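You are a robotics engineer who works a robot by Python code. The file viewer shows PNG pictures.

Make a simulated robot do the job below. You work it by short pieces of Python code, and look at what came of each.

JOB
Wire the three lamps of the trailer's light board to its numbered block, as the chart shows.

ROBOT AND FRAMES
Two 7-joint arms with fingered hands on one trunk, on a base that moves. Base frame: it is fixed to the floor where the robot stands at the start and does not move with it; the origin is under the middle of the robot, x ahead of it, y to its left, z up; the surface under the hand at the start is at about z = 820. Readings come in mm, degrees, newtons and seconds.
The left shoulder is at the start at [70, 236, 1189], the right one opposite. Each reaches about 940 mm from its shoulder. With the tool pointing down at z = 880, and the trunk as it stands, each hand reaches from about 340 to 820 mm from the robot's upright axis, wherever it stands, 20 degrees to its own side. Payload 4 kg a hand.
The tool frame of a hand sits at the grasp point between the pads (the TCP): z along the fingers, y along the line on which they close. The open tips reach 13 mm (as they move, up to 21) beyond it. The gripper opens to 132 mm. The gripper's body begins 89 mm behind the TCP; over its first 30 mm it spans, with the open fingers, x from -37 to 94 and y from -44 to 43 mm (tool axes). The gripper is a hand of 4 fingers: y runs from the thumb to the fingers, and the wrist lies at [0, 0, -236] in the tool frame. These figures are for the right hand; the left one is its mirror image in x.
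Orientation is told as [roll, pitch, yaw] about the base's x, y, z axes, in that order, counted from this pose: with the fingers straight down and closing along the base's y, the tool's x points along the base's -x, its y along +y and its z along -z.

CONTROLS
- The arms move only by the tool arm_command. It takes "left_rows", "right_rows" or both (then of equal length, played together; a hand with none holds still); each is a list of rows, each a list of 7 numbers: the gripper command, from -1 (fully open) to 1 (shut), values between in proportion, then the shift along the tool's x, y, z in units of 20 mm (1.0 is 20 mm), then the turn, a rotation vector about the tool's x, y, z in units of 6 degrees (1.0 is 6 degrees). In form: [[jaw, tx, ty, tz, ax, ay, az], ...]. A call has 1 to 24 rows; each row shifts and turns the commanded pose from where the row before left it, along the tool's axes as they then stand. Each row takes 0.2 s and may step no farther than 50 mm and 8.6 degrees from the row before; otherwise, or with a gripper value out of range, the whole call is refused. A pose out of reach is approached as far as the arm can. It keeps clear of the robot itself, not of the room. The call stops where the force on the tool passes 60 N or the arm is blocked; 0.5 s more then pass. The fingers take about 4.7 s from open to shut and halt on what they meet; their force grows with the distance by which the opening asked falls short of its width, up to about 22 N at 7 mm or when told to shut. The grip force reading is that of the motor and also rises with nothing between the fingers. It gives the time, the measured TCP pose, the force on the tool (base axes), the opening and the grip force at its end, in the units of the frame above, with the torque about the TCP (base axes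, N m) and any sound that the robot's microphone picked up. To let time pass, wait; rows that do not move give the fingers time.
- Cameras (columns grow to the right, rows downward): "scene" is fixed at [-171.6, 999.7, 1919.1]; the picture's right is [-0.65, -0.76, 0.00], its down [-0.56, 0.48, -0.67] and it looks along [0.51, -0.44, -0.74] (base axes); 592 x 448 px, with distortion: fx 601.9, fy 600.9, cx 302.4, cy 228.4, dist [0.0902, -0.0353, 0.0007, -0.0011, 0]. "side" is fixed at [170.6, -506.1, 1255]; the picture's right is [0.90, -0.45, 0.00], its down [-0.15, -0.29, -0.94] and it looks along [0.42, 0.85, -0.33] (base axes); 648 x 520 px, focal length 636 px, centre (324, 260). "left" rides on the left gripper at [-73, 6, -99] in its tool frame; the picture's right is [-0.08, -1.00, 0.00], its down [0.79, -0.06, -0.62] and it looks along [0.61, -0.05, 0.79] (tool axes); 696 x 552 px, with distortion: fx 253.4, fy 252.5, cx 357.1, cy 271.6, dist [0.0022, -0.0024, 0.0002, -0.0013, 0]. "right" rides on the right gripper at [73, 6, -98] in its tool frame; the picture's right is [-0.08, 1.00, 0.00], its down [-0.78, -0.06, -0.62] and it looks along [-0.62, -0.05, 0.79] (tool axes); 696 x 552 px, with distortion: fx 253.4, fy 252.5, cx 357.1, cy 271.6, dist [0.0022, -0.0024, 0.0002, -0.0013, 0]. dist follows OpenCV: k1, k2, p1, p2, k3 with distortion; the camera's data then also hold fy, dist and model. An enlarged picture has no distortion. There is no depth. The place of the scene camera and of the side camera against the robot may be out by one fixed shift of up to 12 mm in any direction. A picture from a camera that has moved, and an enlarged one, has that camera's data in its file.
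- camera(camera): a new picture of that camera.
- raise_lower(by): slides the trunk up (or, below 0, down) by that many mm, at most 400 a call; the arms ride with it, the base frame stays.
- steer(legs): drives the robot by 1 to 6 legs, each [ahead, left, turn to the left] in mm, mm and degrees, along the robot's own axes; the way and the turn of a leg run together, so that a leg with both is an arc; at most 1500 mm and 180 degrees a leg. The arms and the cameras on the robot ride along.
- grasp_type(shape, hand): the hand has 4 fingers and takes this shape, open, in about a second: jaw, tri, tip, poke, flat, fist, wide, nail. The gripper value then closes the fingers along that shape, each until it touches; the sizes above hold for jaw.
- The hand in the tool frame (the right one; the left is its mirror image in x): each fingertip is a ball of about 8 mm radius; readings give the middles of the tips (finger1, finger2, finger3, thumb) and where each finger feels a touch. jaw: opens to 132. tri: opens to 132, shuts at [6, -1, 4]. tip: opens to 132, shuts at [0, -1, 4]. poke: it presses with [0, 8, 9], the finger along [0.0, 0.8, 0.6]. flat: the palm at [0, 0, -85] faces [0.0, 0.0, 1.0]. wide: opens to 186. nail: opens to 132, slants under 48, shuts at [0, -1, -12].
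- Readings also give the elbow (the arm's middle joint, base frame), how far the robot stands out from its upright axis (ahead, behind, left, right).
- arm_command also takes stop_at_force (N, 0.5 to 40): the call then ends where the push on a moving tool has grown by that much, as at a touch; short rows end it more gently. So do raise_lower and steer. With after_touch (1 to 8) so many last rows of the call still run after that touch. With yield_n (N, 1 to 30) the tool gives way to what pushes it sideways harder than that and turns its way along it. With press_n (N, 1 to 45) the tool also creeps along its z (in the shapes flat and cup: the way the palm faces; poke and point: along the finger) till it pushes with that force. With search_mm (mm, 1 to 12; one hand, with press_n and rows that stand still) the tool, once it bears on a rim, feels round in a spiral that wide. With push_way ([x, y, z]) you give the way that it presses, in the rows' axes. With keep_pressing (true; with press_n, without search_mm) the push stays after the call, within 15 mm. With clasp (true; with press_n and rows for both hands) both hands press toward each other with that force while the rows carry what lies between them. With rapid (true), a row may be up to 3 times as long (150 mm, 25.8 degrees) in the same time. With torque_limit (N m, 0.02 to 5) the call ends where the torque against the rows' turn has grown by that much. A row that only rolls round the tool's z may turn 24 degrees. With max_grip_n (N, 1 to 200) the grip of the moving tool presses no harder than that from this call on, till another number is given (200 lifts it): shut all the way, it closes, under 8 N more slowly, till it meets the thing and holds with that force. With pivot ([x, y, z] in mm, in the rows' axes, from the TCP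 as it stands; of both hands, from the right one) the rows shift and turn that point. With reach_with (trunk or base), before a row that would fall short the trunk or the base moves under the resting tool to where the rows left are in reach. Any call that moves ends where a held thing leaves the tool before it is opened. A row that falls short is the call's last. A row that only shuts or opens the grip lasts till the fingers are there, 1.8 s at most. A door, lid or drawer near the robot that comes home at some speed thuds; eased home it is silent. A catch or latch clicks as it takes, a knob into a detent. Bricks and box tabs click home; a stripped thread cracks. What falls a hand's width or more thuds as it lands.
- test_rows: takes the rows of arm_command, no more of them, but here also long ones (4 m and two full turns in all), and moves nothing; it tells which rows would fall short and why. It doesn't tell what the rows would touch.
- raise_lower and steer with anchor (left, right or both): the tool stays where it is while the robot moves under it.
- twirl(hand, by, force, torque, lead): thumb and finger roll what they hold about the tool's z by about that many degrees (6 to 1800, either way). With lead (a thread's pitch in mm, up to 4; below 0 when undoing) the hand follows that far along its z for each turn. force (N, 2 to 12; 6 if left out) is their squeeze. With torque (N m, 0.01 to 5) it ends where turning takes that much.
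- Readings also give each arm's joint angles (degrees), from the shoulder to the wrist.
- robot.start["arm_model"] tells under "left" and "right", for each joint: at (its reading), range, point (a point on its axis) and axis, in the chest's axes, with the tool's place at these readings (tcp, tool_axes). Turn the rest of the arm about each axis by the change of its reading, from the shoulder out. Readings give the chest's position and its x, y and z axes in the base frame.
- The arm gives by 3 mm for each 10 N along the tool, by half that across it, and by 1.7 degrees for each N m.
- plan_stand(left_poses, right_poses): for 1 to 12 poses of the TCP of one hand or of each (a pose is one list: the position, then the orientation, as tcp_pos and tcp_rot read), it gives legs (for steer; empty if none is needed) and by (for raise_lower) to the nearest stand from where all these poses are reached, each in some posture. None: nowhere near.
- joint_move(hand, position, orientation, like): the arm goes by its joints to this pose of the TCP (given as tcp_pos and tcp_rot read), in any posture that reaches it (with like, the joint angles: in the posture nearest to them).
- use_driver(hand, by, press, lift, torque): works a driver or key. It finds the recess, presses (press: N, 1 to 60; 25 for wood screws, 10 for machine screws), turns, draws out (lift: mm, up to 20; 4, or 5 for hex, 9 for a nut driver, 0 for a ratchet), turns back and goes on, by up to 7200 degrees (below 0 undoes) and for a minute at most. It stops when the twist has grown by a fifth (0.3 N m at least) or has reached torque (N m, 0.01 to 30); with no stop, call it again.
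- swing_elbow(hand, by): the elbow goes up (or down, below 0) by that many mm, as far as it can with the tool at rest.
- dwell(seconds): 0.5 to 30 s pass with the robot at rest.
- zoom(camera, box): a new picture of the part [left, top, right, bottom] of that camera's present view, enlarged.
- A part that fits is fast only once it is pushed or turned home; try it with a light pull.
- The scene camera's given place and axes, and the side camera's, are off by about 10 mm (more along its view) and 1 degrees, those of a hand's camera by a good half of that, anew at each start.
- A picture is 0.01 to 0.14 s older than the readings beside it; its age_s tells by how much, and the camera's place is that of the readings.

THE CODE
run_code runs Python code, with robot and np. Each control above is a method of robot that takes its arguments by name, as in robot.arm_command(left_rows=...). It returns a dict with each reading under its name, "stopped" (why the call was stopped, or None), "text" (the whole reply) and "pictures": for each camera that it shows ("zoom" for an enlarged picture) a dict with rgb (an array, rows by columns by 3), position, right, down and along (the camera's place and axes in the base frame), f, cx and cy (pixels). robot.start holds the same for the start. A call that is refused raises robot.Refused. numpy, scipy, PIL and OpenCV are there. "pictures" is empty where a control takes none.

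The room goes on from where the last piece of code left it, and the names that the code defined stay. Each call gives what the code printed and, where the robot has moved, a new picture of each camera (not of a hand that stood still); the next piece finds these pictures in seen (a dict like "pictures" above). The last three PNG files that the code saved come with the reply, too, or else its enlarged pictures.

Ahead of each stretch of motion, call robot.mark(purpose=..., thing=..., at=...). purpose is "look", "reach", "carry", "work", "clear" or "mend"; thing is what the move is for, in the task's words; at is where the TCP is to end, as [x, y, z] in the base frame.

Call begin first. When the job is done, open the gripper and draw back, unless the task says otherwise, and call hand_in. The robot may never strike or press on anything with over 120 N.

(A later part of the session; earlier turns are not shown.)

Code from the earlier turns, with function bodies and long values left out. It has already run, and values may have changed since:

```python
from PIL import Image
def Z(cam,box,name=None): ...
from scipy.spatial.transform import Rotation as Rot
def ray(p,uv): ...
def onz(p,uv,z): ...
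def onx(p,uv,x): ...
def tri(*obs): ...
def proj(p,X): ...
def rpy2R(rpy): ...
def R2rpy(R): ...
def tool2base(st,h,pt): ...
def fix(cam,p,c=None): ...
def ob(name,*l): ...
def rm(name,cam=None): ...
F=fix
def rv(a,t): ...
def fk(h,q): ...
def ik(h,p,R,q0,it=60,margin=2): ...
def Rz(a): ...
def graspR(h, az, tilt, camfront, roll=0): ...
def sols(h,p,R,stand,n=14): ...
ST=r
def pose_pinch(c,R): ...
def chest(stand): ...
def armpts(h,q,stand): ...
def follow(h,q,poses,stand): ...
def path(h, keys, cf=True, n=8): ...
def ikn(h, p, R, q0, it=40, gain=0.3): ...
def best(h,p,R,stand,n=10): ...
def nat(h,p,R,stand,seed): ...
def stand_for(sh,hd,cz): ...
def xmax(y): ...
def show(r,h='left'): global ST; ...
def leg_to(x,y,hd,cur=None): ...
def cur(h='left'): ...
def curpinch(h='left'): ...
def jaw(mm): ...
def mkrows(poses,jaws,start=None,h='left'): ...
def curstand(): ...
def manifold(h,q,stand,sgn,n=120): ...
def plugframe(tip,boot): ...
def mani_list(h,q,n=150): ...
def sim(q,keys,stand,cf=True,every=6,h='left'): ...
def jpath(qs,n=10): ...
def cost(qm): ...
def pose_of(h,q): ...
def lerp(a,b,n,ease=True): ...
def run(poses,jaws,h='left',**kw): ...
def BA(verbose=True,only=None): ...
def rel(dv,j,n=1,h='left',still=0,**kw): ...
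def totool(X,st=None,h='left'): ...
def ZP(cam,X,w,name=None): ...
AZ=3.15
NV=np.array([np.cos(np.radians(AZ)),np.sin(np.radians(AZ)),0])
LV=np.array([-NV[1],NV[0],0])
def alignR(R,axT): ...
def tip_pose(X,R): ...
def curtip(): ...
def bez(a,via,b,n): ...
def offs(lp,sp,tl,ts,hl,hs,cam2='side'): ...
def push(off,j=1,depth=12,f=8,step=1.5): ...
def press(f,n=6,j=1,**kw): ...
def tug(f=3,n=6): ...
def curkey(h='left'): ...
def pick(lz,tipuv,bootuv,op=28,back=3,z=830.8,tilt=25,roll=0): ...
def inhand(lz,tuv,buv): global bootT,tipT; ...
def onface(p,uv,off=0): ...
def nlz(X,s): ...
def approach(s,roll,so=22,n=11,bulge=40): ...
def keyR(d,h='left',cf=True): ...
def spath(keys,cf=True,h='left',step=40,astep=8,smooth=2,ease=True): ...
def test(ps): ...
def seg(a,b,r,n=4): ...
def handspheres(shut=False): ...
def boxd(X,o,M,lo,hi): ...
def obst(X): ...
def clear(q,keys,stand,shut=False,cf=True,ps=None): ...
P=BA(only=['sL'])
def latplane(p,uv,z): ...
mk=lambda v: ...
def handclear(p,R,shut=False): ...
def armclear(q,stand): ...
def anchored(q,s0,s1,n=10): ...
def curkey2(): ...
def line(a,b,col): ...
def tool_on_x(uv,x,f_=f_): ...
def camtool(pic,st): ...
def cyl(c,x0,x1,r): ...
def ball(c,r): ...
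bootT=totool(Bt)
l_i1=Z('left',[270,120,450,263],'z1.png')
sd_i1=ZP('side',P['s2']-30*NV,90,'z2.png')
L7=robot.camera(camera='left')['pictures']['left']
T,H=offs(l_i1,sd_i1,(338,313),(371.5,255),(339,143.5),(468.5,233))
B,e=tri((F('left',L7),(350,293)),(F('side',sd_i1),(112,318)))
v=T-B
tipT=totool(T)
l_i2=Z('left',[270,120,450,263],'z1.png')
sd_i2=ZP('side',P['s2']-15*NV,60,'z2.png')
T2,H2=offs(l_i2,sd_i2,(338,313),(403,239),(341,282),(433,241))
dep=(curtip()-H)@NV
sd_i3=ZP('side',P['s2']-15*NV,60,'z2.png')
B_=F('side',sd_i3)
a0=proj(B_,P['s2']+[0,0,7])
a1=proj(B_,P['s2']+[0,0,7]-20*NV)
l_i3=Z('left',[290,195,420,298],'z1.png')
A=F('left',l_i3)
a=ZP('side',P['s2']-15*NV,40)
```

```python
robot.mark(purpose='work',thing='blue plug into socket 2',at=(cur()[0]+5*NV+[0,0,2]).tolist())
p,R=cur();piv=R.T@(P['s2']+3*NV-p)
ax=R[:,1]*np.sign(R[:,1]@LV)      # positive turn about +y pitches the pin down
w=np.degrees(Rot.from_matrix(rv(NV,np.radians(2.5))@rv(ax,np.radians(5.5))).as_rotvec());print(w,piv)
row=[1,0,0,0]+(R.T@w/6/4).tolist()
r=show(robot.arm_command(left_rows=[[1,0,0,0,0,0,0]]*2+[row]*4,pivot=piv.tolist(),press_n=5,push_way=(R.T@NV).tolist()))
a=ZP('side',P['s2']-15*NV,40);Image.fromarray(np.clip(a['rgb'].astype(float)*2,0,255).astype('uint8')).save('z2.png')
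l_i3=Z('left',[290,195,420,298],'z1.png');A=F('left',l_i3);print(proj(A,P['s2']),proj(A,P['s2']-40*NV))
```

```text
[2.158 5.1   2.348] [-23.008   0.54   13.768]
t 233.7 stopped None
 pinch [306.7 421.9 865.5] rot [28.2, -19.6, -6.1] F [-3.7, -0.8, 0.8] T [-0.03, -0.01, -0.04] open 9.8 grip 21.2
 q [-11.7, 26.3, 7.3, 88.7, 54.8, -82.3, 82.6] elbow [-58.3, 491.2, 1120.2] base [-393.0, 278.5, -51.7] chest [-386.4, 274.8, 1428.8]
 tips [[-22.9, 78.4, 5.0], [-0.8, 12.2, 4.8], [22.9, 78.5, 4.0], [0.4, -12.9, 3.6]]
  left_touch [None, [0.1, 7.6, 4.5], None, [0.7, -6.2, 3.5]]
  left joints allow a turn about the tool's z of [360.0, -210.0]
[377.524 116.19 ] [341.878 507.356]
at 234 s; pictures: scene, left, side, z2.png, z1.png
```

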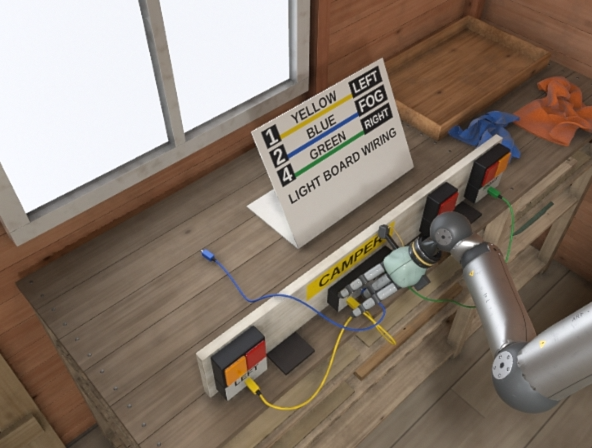

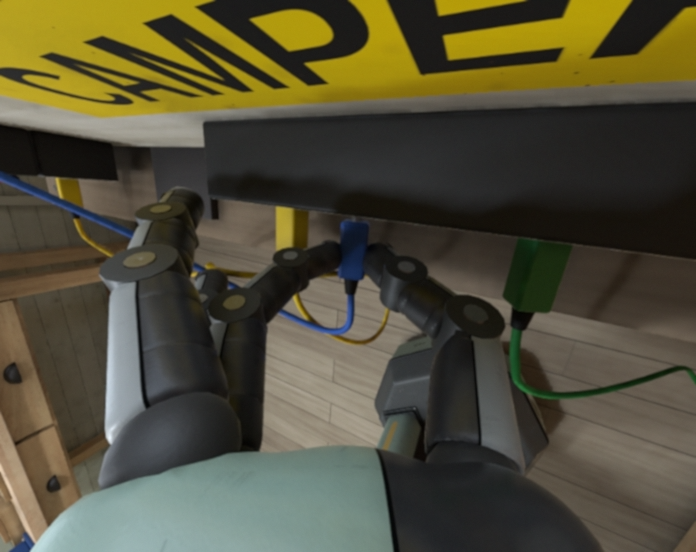

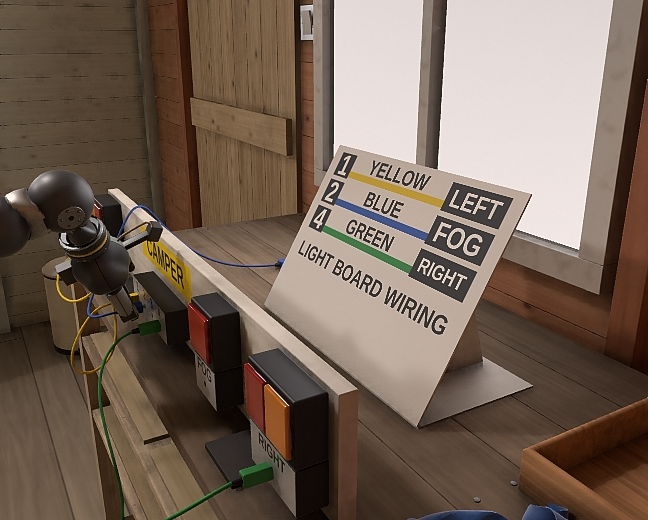

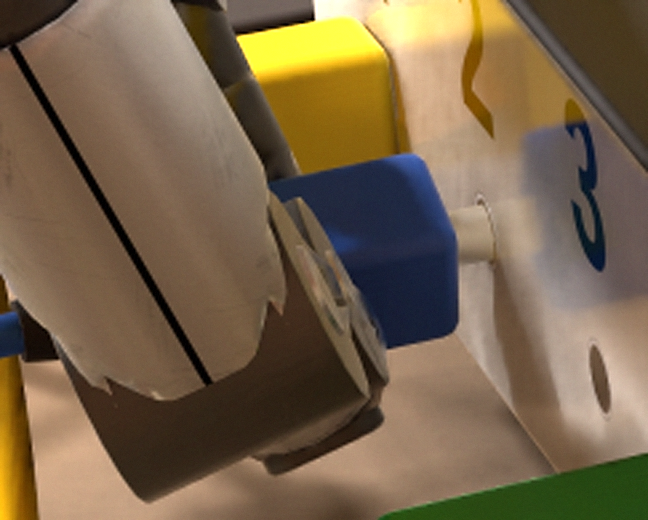

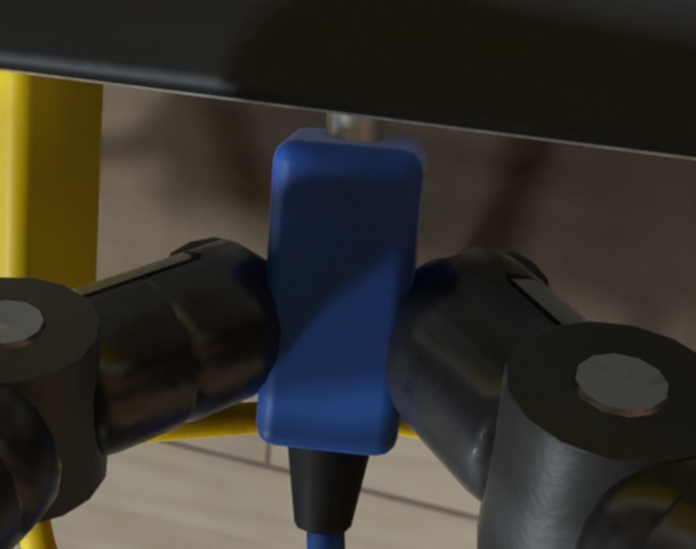

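```python
print('camera lens rel socket',nlz(A['position'],'s2'))
r=press(16,8);print('depth',(curtip()-H)@NV)
a=ZP('side',P['s2']-15*NV,40);Image.fromarray(np.clip(a['rgb'].astype(float)*2,0,255).astype('uint8')).save('z2.png')
```

```text
camera lens rel socket [ 10.3 -53.5 119.6]
t 235.4 stopped None
 pinch [310.9 420.2 867.1] rot [28.4, -19.1, -6.0] F [-14.5, -1.4, 3.0] T [-0.01, 0.0, 0.01] open 9.9 grip 22.3
 q [-10.3, 25.9, 8.4, 87.1, 53.6, -81.9, 82.0] elbow [-52.4, 484.5, 1119.2] base [-393.1, 278.5, -51.6] chest [-390.8, 274.4, 1429.7]
 tips [[-22.9, 78.4, 5.0], [-0.8, 12.2, 4.8], [22.9, 78.5, 4.0], [0.4, -12.9, 3.6]]
  left_mean force [-10.35, -1.16, 1.62]
  left_touch [None, [0.1, 8.3, 4.2], None, [0.2, -4.9, 2.3]]
  right_mean force [0.19, 0.15, -0.01]
  left joints allow a turn about the tool's z of [360.0, -220.0]
  heard snap
['clock: 235.4', "left joints allow a turn about the tool's z of: [360.0, -220.0]", 'heard: snap']
depth 11.493929559663078
at 235 s; pictures: scene, left, side, z2.png
```

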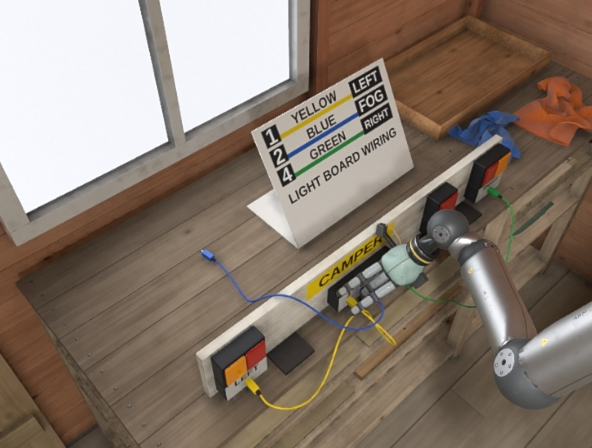

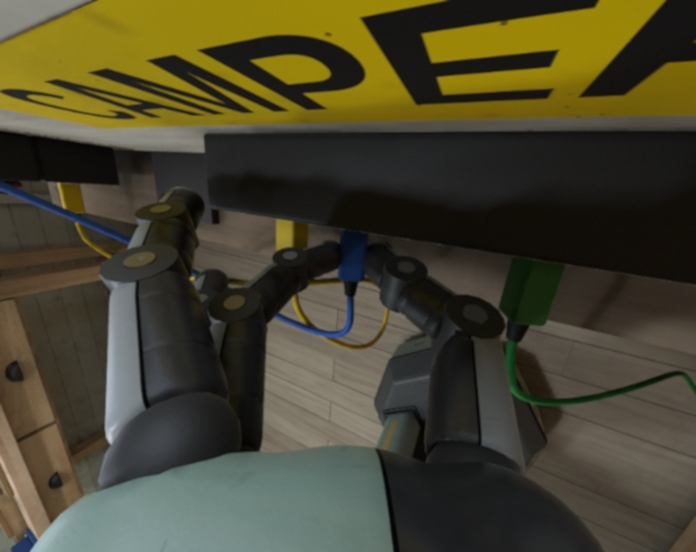

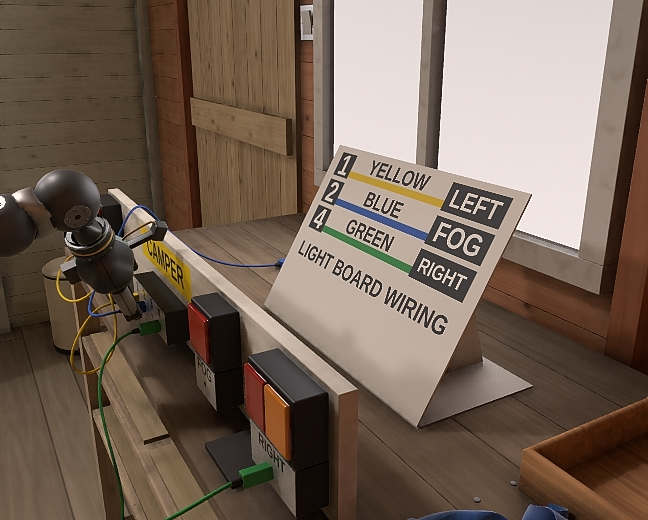

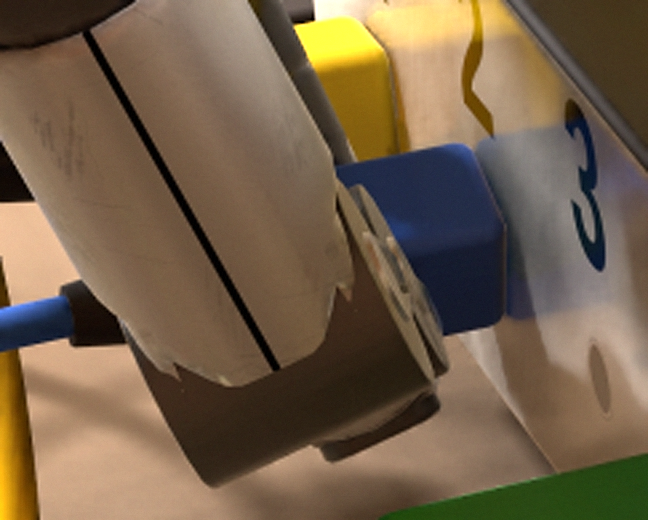

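```python
r=tug(1.5,5);dep=(curtip()-H)@NV;print('depth',dep)
if dep>7.5:
    robot.mark(purpose='clear',thing='blue plug in socket 2',at=[290,420,1040])
    r=show(robot.arm_command(left_rows=[[jaw(21),0,0,0,0,0,0]]))
a=ZP('side',P['s2']-15*NV,60,'z2.png');sc_b8=Z('scene',[165,225,264,300],'z1.png')
```

```text
t 236.6 stopped None
 pinch [308.8 421.9 867.2] rot [28.3, -19.8, -6.2] F [6.7, 0.3, -1.5] T [0.0, 0.03, -0.1] open 9.8 grip 22.1
 q [-11.6, 26.3, 7.6, 88.7, 54.9, -81.9, 82.2] elbow [-55.8, 489.2, 1119.3] base [-392.8, 278.5, -51.7] chest [-386.0, 273.6, 1428.4]
 tips [[-22.9, 78.4, 5.0], [-0.8, 12.2, 4.8], [22.9, 78.5, 4.0], [0.4, -12.9, 3.6]]
  left_mean force [0.9, -0.6, 0.62]
  left_touch [None, [0.2, 6.7, 4.0], None, [-0.8, -7.4, 4.5]]
  right_mean force [0.0, -0.02, -0.33]
  left joints allow a turn about the tool's z of [360.0, -210.0]
depth 9.48812733054669
t 239.0 stopped None
 pinch [309.1 421.4 867.3] rot [28.4, -19.7, -6.2] F [0.8, -0.1, 0.9] T [-0.02, -0.02, 0.02] open 20.2 grip 0.1
 q [-11.3, 26.2, 7.6, 88.3, 54.7, -82.0, 82.2] elbow [-58.9, 486.1, 1119.3] base [-393.0, 278.5, -51.6] chest [-385.6, 273.6, 1428.6]
 tips [[-23.0, 93.3, -4.1], [1.0, 18.1, 5.5], [22.9, 96.2, -7.0], [0.0, -20.1, 2.3]]
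  left_mean force [0.25, -0.21, 0.02]
  right_mean force [0.05, -0.05, -0.07]
  left joints allow a turn about the tool's z of [360.0, -210.0]
at 239 s; pictures: scene, left, side, z2.png, z1.png
```

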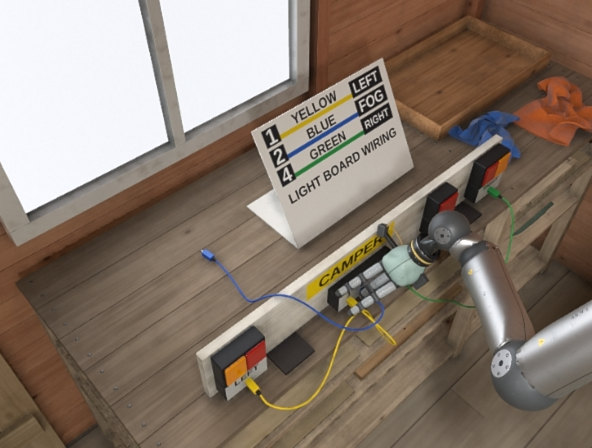

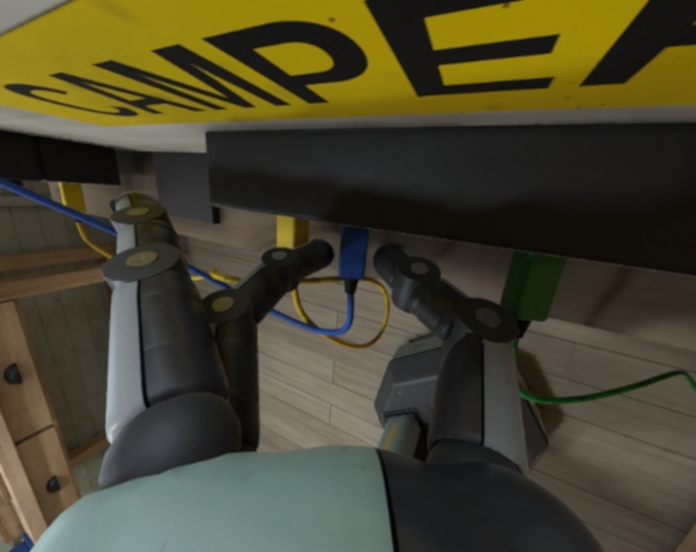

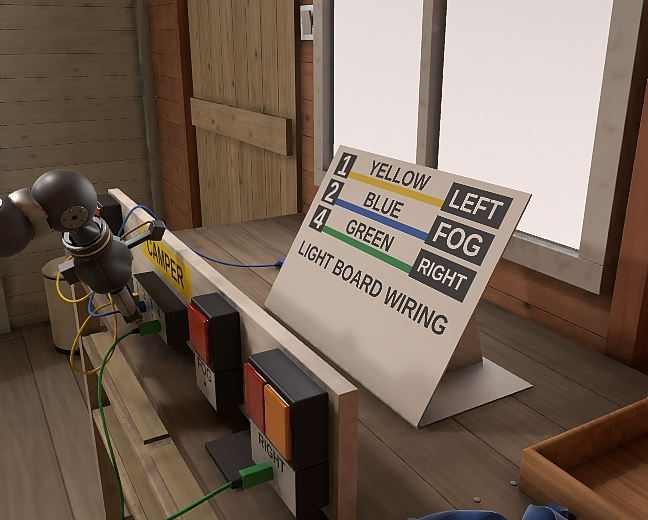

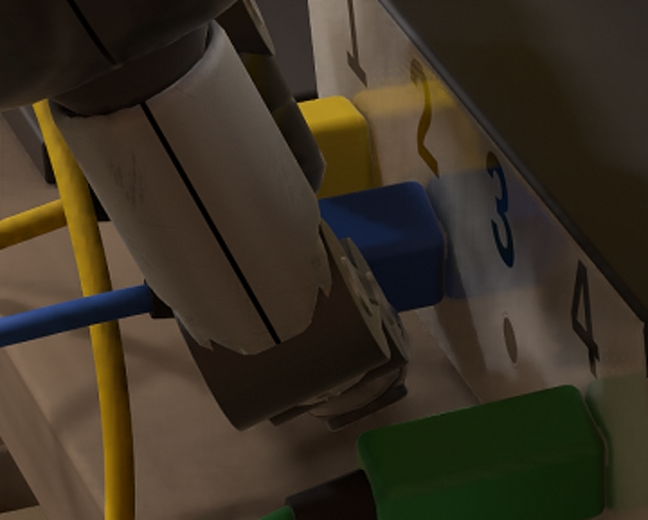

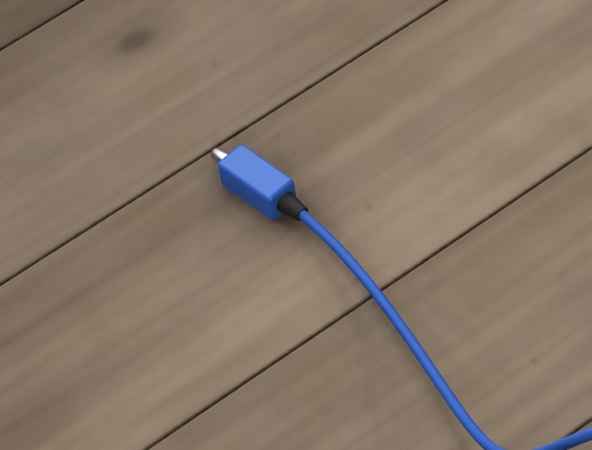

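```python
f_=F('scene',sc_b8);c,az,d=plugframe(onz(f_,(213,151),827.4),onz(f_,(304,215),827.4));gc=c-3*d;gc[2]=831;print(gc,az)
k=curkey();R=cur()[1]
keys1=[k,(k[0]-R[:,2]*70,)+k[1:],([280,400,1020],6,24,10),([320,410,1050],az,25,0)]
sim(ST['left_joint angles'],keys1,curstand(),every=4);clear(ST['left_joint angles'],keys1,curstand())
ps=spath(keys1,step=30)
if test(ps):
    r=run(ps,[jaw(21)]*3+[jaw(28)]*(len(ps)-3))
    a=ZP('side',P['s2']-15*NV,90,'z2.png')
    robot.mark(purpose='reach',thing='blue lead, second plug',at=[gc[0],gc[1],835])
    r=show(robot.steer(legs=[leg_to(-185,460,ST['robot x, y, heading'][2])]))
    keys2=[curkey(),(gc+[-15,0,100],az,25,0),(gc+[0,0,22],az,25,0)]
    clear(ST['left_joint angles'],keys2,curstand())
    ps=spath(keys2,step=32)
    if test(ps): r=run(ps,jaw(28))
l_b10=Z('left',[240,130,480,320],'z1.png')
```

```text
[640.647 611.04  831.   ] 10.880794922349397
      [280. 395. 987.] [ -20.   40.    7.  111.   68. -102.   82.] 0.1 el [ -27.  556. 1170.]
      [ 318.  410. 1054.] [ -13.   31.   27.  113.   73. -107.   65.] 0.0 el [ -37.  518. 1142.]
  clearance {('hand', 'board'): (18, '1/12'), ('hand', 'block'): (13, '1/12')} maxerr 0.0
every row is in reach
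t 241.1 stopped None
 pinch [ 318.4  410.7 1047. ] rot [0.0, -24.8, 11.0] F [-1.2, -0.1, 0.3] T [0.02, -0.03, 0.02] open 27.5 grip 0.0
 q [-12.9, 26.6, 31.5, 116.0, 63.2, -105.7, 69.2] elbow [-55.2, 506.1, 1123.8] base [-393.0, 278.5, -51.6] chest [-385.6, 273.5, 1428.1]
 tips [[-23.3, 101.8, -11.8], [0.5, 21.9, 5.0], [23.0, 101.4, -11.8], [0.2, -23.4, 4.2]]
  left joints allow a turn about the tool's z of [300.0, -110.0]
t 243.7 stopped None
 pinch [ 519.6  585.2 1046.3] rot [0.0, -24.8, 10.9] F [0.2, -0.1, 0.4] T [0.01, -0.03, 0.0] open 27.5 grip 0.0
 q [-12.9, 26.7, 31.3, 115.9, 63.4, -105.6, 69.3] elbow [145.3, 676.8, 1127.3] base [-191.7, 451.5, -51.6] chest [-185.1, 450.8, 1428.2]
 tips [[-23.3, 101.8, -11.8], [0.5, 21.9, 5.0], [23.0, 101.4, -11.8], [0.2, -23.4, 4.2]]
  clearance {} maxerr 0.0
every row is in reach
t 246.6 stopped None
 pinch [638.7 611.2 855.1] rot [0.1, -24.9, 10.9] F [-0.2, 0.9, 0.4] T [0.01, 0.04, -0.03] open 27.6 grip 0.0
 q [26.4, 11.1, 69.3, 67.5, 31.5, -57.3, 48.7] elbow [212.9, 476.6, 1132.7] base [-191.8, 451.4, -51.7] chest [-186.3, 447.7, 1427.7]
 tips [[-23.3, 101.8, -11.8], [0.5, 21.9, 5.0], [23.0, 101.4, -11.8], [0.2, -23.4, 4.2]]
  left joints allow a turn about the tool's z of [360.0, -220.0]
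at 247 s; pictures: scene, right, left, side, z2.png, z1.png
```

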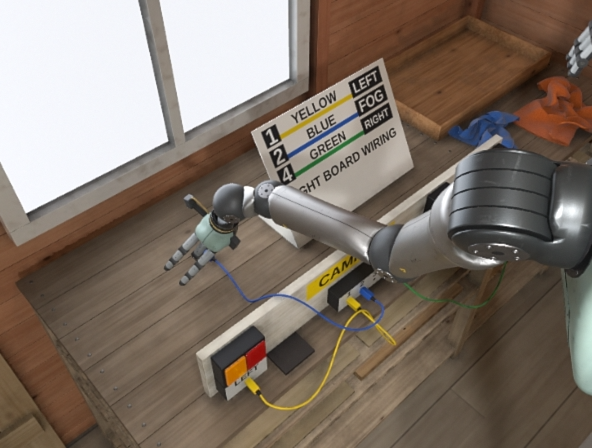

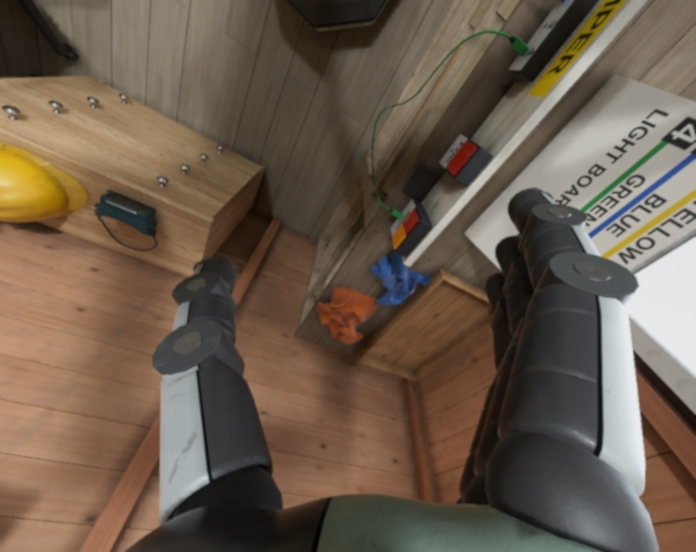

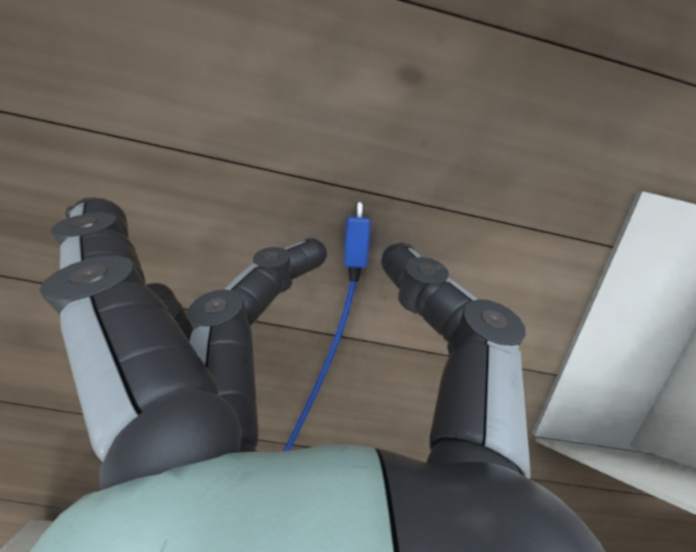

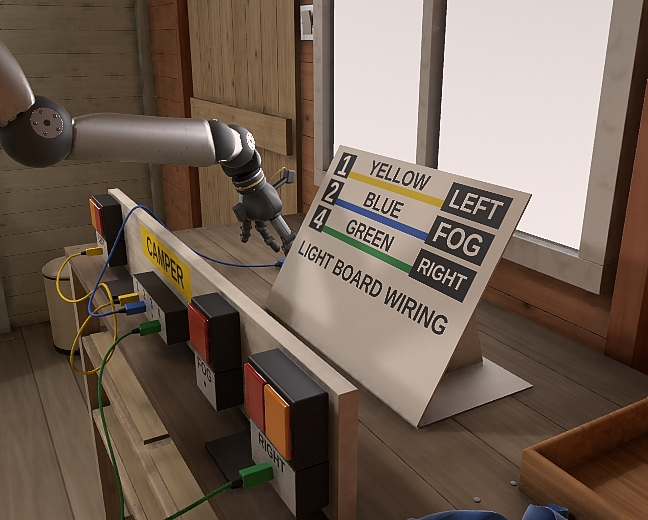

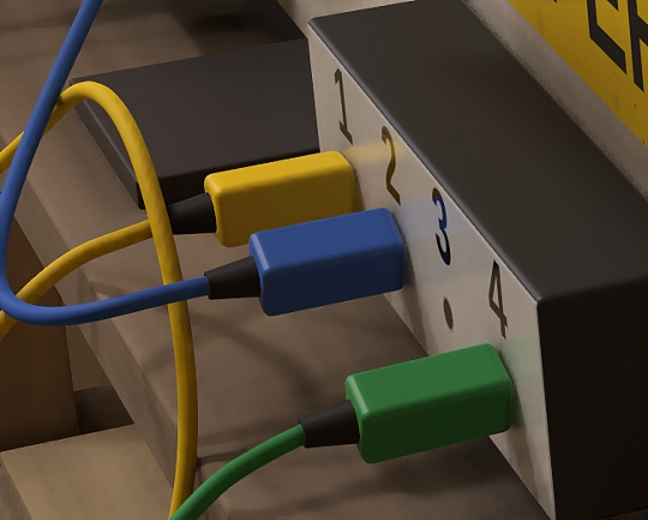

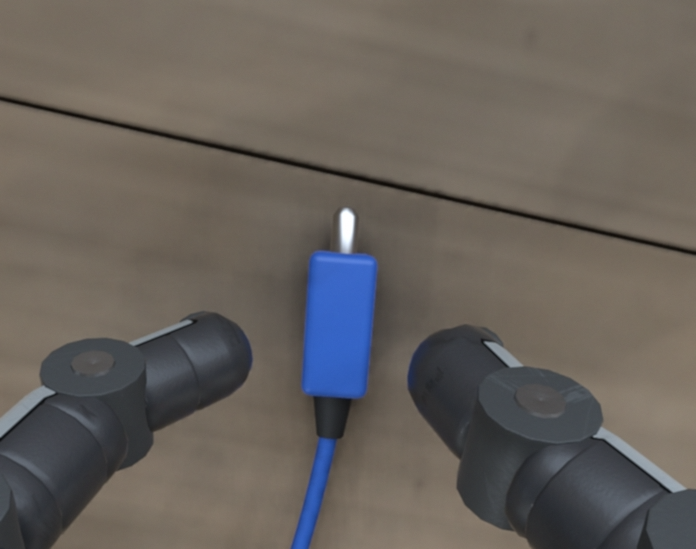

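```python
l_b11=Z('left',[240,130,480,320],'z1.png')
print(curpinch(), curkey(), curstand())
```

```text
[638.654 611.175 855.118] (array([638.654, 611.175, 855.118]), np.float64(10.942103616495784), np.float64(24.900033326937653), np.float64(0.09070439324386093)) (-191.8, 451.4, -51.7, 1427.7)
at 247 s; pictures: z1.png
```

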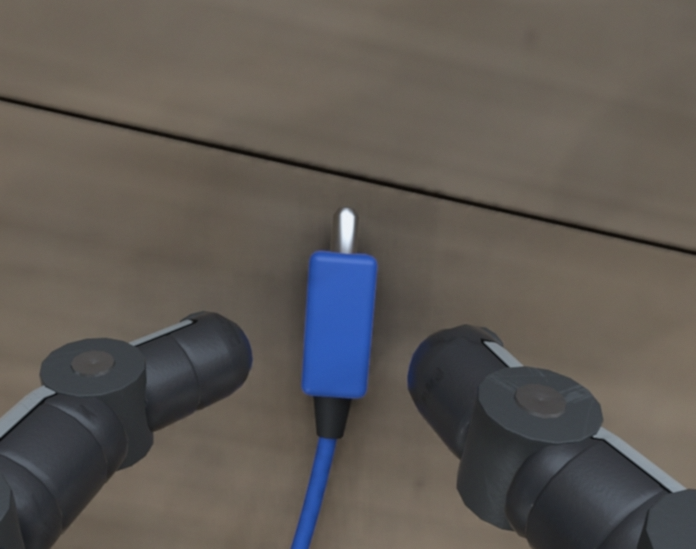

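```python
gc,az=pick(l_b11,(346,209),(330,436),op=28,back=3.5,z=830.6)
print(curpinch(), np.linalg.norm(gc-curpinch()))
if np.linalg.norm(gc-curpinch())<2.8:
    show(robot.arm_command(left_rows=[[1,0,0,0,0,0,0]]*2))
    l_b12=Z('left',[240,130,480,320],'z1.png')
```

```text
plug [643.52  611.741 827.4  ] 10.885927474209902
t 248.5 stopped stopped in row 4 (left hand): the force on the tool changed by as much as was asked; the commanded pose now lies on the row's line, as far along as the tool got
 pinch [643.1 612.  831.6] rot [0.1, -24.9, 10.9] F [-0.3, 0.5, 0.3] T [-0.03, 0.01, 0.0] open 27.8 grip 0.0
 q [27.2, 12.3, 71.6, 62.2, 28.3, -53.2, 50.1] elbow [218.2, 480.8, 1137.7] base [-191.8, 451.4, -51.7] chest [-186.3, 447.7, 1427.7]
 tips [[-23.3, 101.8, -11.8], [0.5, 21.9, 5.0], [23.0, 101.4, -11.8], [0.2, -23.4, 4.2]]
  left_touch [None, None, None, [5.8, -27.6, 15.2]]
  left joints allow a turn about the tool's z of [360.0, -210.0]
  stopped in row 4 (left hand) the force on the tool changed by as much as was asked; the commanded pose now lies on the row's line, as far along as the tool got
aim [640.083 611.08  830.6  ]
[643.054 611.975 831.618] 3.265134715317682
at 248 s; pictures: scene, left, side
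```

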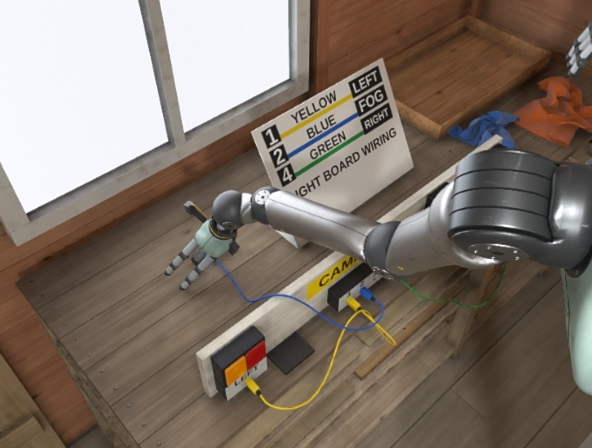

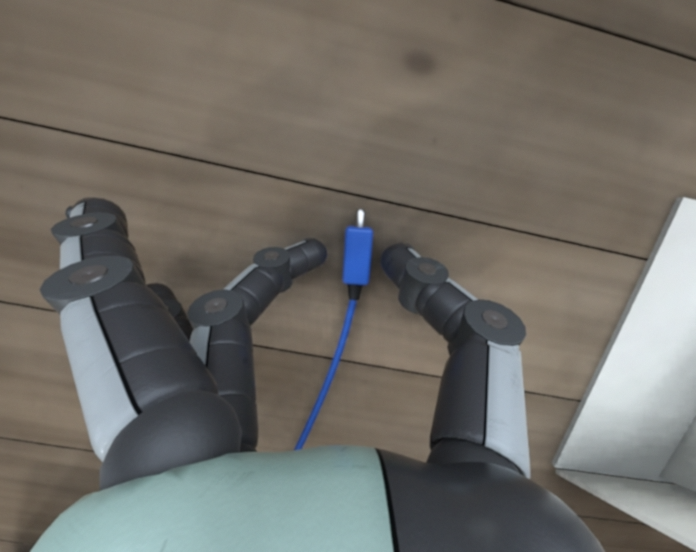

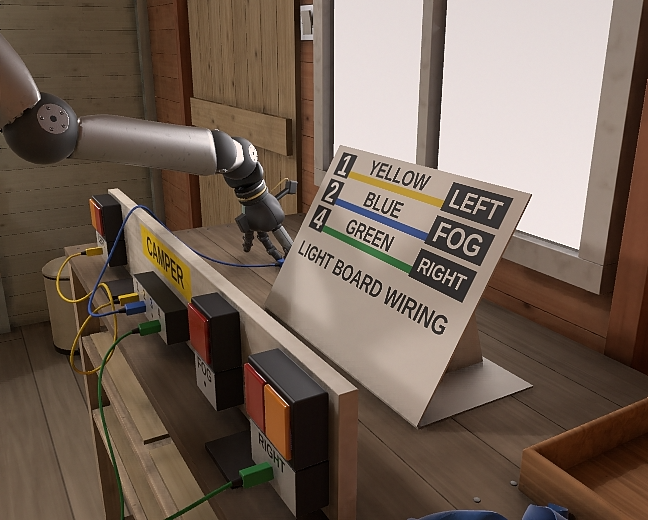

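```python
l_b12=Z('left',[240,130,480,320],'z1.png')
print(ST.keys())
```

```text
dict_keys(['stopped', 'text', 'clock', 'left_tcp_pos', 'left_tcp_rot', 'left_force', 'left_torque', 'left_opening', 'left_finger_force', 'left_shape', 'left_fingertips', 'left_touch', 'left_joint angles', 'left_elbow', 'right_tcp_pos', 'right_tcp_rot', 'right_force', 'right_torque', 'right_opening', 'right_finger_force', 'right_shape', 'right_fingertips', 'right_joint angles', 'right_elbow', "left joints allow a turn about the tool's z of", 'trunk travel left (down, up)', 'robot x, y, heading', 'stands out', 'chest position', 'chest axes', 'stopped in row 4 (left hand)', 'pictures'])
at 248 s; pictures: z1.png
```

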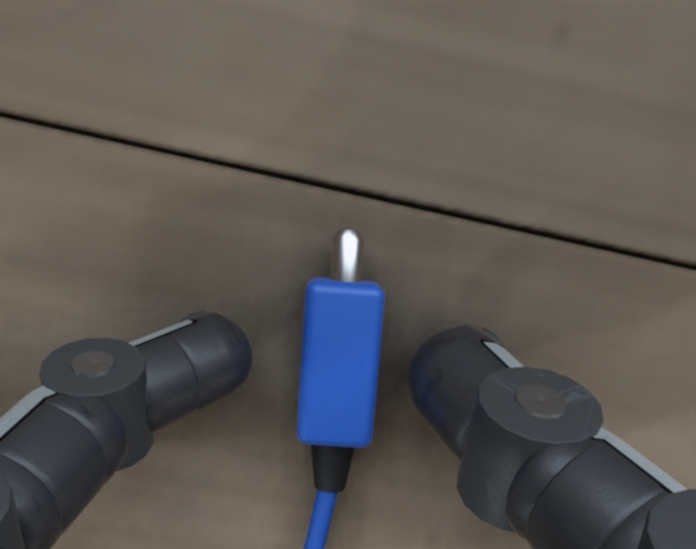

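```python
p,R=cur();dv=gc-curpinch();dv[2]=-0.2
t=(R.T@dv/20).tolist()
show(robot.arm_command(left_rows=[[jaw(24)]+t+[0,0,0]]+[[1,0,0,0,0,0,0]]*2))
l_b12=Z('left',[240,130,480,320],'z1.png')
```

```text
t 250.1 stopped None
 pinch [639.5 613.8 832.1] rot [0.2, -25.2, 11.0] F [-0.5, 1.2, 1.8] T [0.19, 0.08, 0.0] open 18.2 grip 22.1
 q [26.8, 11.4, 71.7, 63.6, 28.4, -53.4, 49.8] elbow [215.1, 475.5, 1133.3] base [-191.8, 451.4, -51.7] chest [-186.8, 447.7, 1427.8]
 tips [[-23.3, 84.7, 1.9], [-0.5, 9.7, 2.1], [23.4, 85.8, 0.5], [0.2, -15.2, 1.9]]
  left_mean force [-0.12, 0.13, 0.78]
  left_touch [None, [-0.1, 5.4, 1.7], [25.8, 85.2, 6.9], [0.0, -8.9, 2.5]]
  right_mean force [0.46, -0.16, -0.18]
  left joints allow a turn about the tool's z of [360.0, -210.0]
at 250 s; pictures: scene, left, side, z1.png
```

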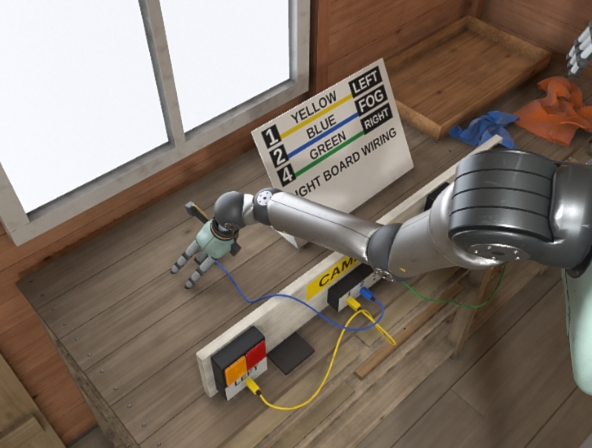

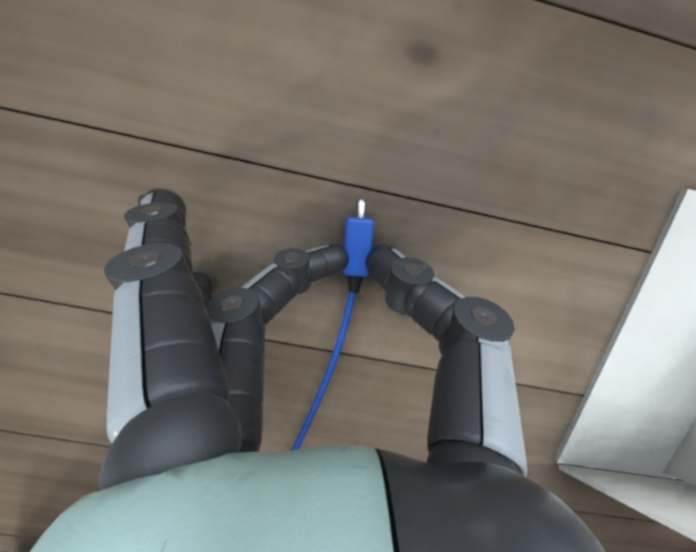

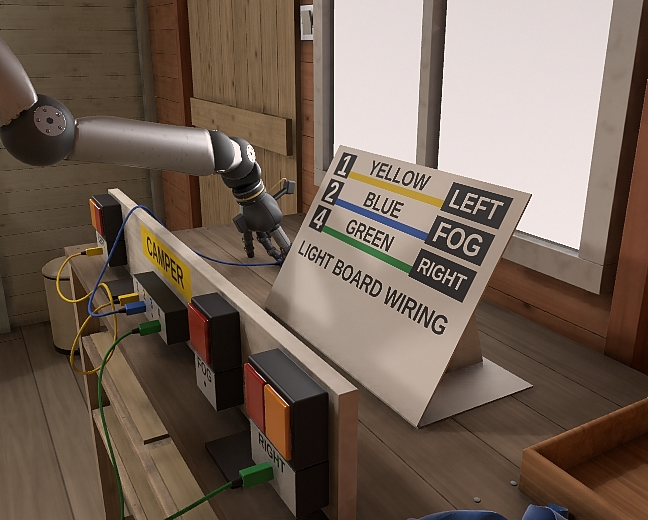

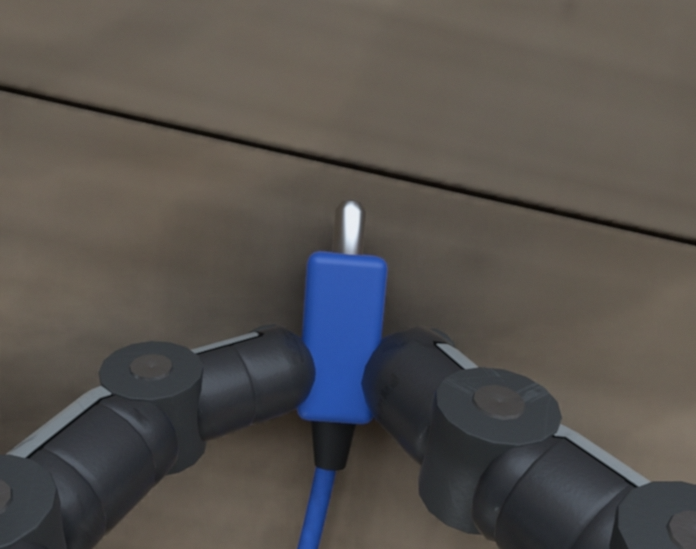

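```python
print('old',tipT,bootT)
inhand(l_b12,(352,201),(330,468))
p,R=cur()
for t in ST['left_touch']:
    if t is not None: print(p+R@np.array(t))
k=curkey()
ps=spath([k,(k[0]+[-15,0,90],)+k[1:],([530,590,1030],AZ,25,0),([470,540,1055],AZ,25,0)],step=28)
print(len(ps));test(ps)
```

```text
old [-25.924   0.283  18.753] [19.912  0.815 -3.474]
tipT [-23.512  -3.031  20.89 ] bootT [22.575 -2.384 -0.795] 50.93742915352796
[637.26  619.36  834.721]
[601.083 693.64  819.241]
[640.254 605.378 833.91 ]
13
every row is in reach
at 250 s; pictures: scene, side
```

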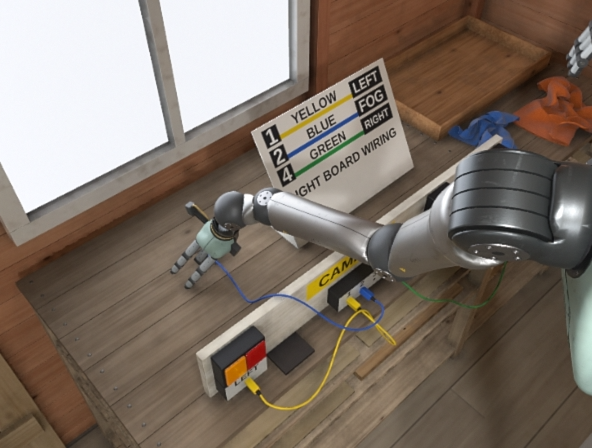

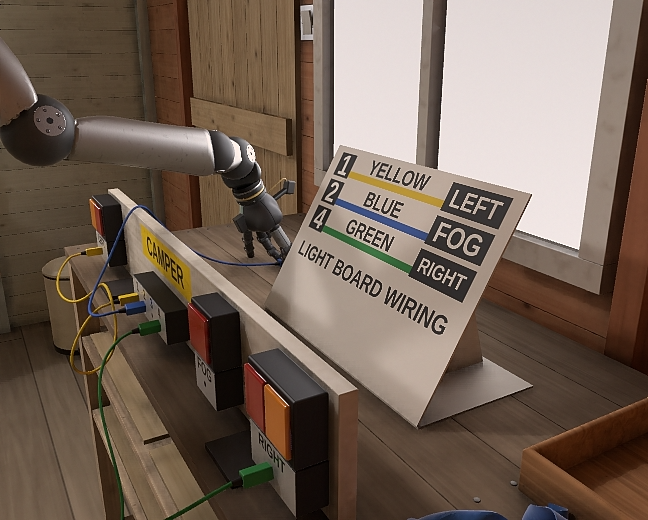

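```python
names=[k_ for k_,v in list(globals().items()) if isinstance(v,dict) and 'rgb' in v and k_.startswith('l_')]
for n_ in names:
    v=globals()[n_];print(n_,np.round(v['position'],1),round(v['f']),round(v['cx']),round(v['cy']))
```

```text
l_y [ 484.7  387.3 1309.7] 1438 -1270 1519
l_bl [ 484.7  387.3 1309.7] 1153 1633 789
l_ch [ 484.7  387.3 1309.7] 874 647 942
l_base [ 484.7  387.3 1309.7] 760 83 307
l_g1 [ 566.4  512.3 1308.2] 971 393 1047
l_g2 [ 478.9  593.8 1104.5] 1457 1076 1220
l_b2 [ 478.9  593.8 1104.5] 1461 1250 472
l_g3 [632.5 560.4 995.9] 729 339 467
l_g4 [633.8 562.9 956.4] 729 339 409
l_g5 [633.6 562.7 956.5] 729 339 409
l_g6 [ 581.7  556.8 1165.4] 729 339 409
l_s1 [ 282.2  351.9 1164.7] 1248 628 749
l_i1 [301.  374.7 983. ] 969 336 582
l_i2 [317.1 376.9 983.1] 969 336 582
l_i3 [340.1 375.9 980.7] 1347 359 408
l_g8 [ 593.6  539.9 1176.6] 1504 164 964
l_b3 [ 593.6  539.9 1176.6] 1471 -712 1597
l_b4 [ 593.6  539.9 1176.6] 617 -151 678
l_g9 [676.2 534.3 978.9] 729 339 409
l_g10 [675.8 536.7 956.7] 729 339 409
l_g11 [ 297.5  101.1 1173.6] 729 339 409
l_y2 [ 298.2  100.2 1175.3] 665 -216 730
l_y3 [480.6 -25.2 974. ] 729 339 409
l_y4 [480.7 -24.5 949.4] 729 339 409
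l_y5 [ 295.4  487.  1161.1] 729 339 409
l_y7 [524.8 647.1 979.4] 729 339 409
l_y8 [526.  647.3 955.2] 729 339 409
l_y9 [ 203.2  735.9 1191.5] 729 339 409
l_b5 [ 730.9  327.7 1249.4] 969 603 774
l_b6 [795.8 419.6 989.5] 729 339 409
l_b7 [791.5 418.5 946.6] 729 339 409
l_b9 [ 244.8  567.3 1386. ] 729 339 409
l_p1 [ 406.7  475.2 1115.1] 729 339 409
l_p2 [ 405.7  457.5 1104.5] 729 339 409
l_b10 [660.6 623.  979.3] 729 339 409
l_b11 [660.6 623.  979.3] 729 339 409
l_b12 [658.9 623.3 958.2] 729 339 409
at 250 s; pictures: none, as the robot has not moved
```

```python
ims=[globals()[n_]['rgb'][170:520,250:440] for n_ in ('l_g5','l_g10','l_y4','l_y8','l_b7','l_b12')]
Image.fromarray(np.hstack(ims)).save('z1.png')
ims=[globals()[n_]['rgb'][170:520,250:440] for n_ in ('l_g6','l_g11','l_y5','l_y9','l_b9','l_b12')]
Image.fromarray(np.hstack(ims)).save('z2.png')
sd=ZP('side',curpinch(),70,'z3.png')
```

```text
at 250 s; pictures: z1.png, z2.png, z3.png
```

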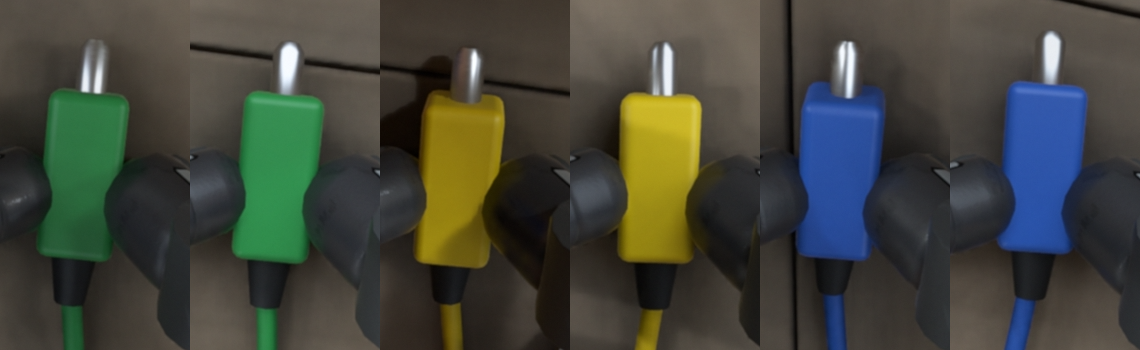

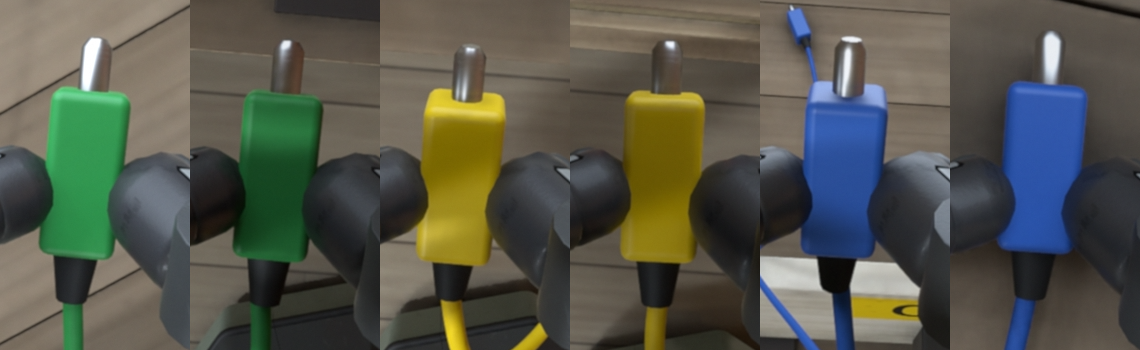

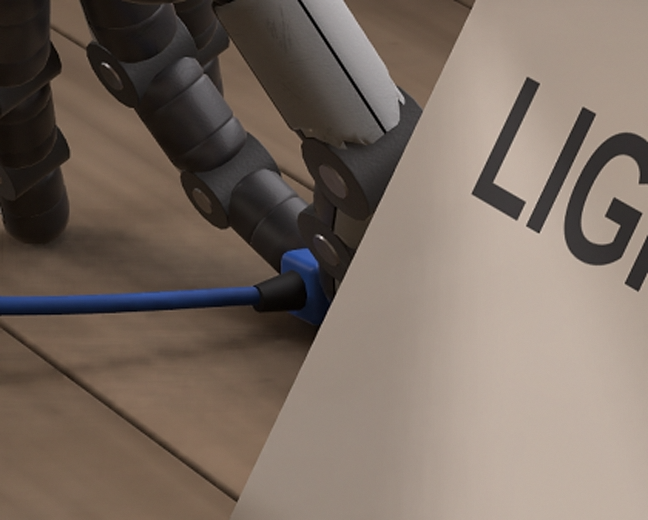

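```python
robot.mark(purpose='carry',thing='blue lead, second plug, to the FOG lamp',at=(P['sF']-45*NV).round().tolist())
run(ps,1)
l_b13=Z('left',[240,130,480,320],'z1.png')
if ST['stopped'] is None and ST['left_opening']>15:
    hd=ST['robot x, y, heading'][2]
    show(robot.steer(legs=[leg_to(-420,360,hd),leg_to(-400,80,hd,cur=(-420,360,hd))]))
    l_b14=Z('left',[240,130,480,320],'z2.png')
```

```text
t 253.2 stopped None
 pinch [ 470.8  539.3 1055.7] rot [-0.4, -25.0, 3.1] F [-1.2, 0.1, -0.2] T [-0.04, 0.0, 0.0] open 18.2 grip 22.0
 q [-18.5, 25.3, 26.1, 127.0, 60.6, -106.7, 73.6] elbow [119.7, 695.6, 1131.1] base [-191.8, 451.4, -51.7] chest [-187.1, 448.2, 1427.7]
 tips [[-24.0, 77.6, 4.9], [-0.5, 9.7, 2.1], [23.0, 78.8, 3.7], [0.2, -15.2, 1.9]]
  left_touch [None, [-0.5, 4.1, 1.8], None, [0.3, -9.2, 1.8]]
  left joints allow a turn about the tool's z of [270.0, -100.0]
t 257.0 stopped None
 pinch [ 263.6  174.4 1055.9] rot [0.0, -24.9, 3.2] F [0.1, -0.2, 0.0] T [0.01, -0.04, 0.02] open 18.2 grip 21.5
 q [-18.5, 25.6, 25.9, 126.9, 60.4, -106.8, 74.0] elbow [-86.6, 332.3, 1129.0] base [-396.8, 85.6, -51.6] chest [-393.3, 81.8, 1427.1]
 tips [[-24.0, 77.6, 4.9], [-0.5, 9.7, 2.1], [23.0, 78.8, 3.7], [0.2, -15.2, 1.9]]
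  left_touch [None, [-0.2, 5.6, 2.1], None, [-0.1, -8.7, 2.1]]
at 258 s; pictures: scene, right, left, side, z1.png, z2.png
```

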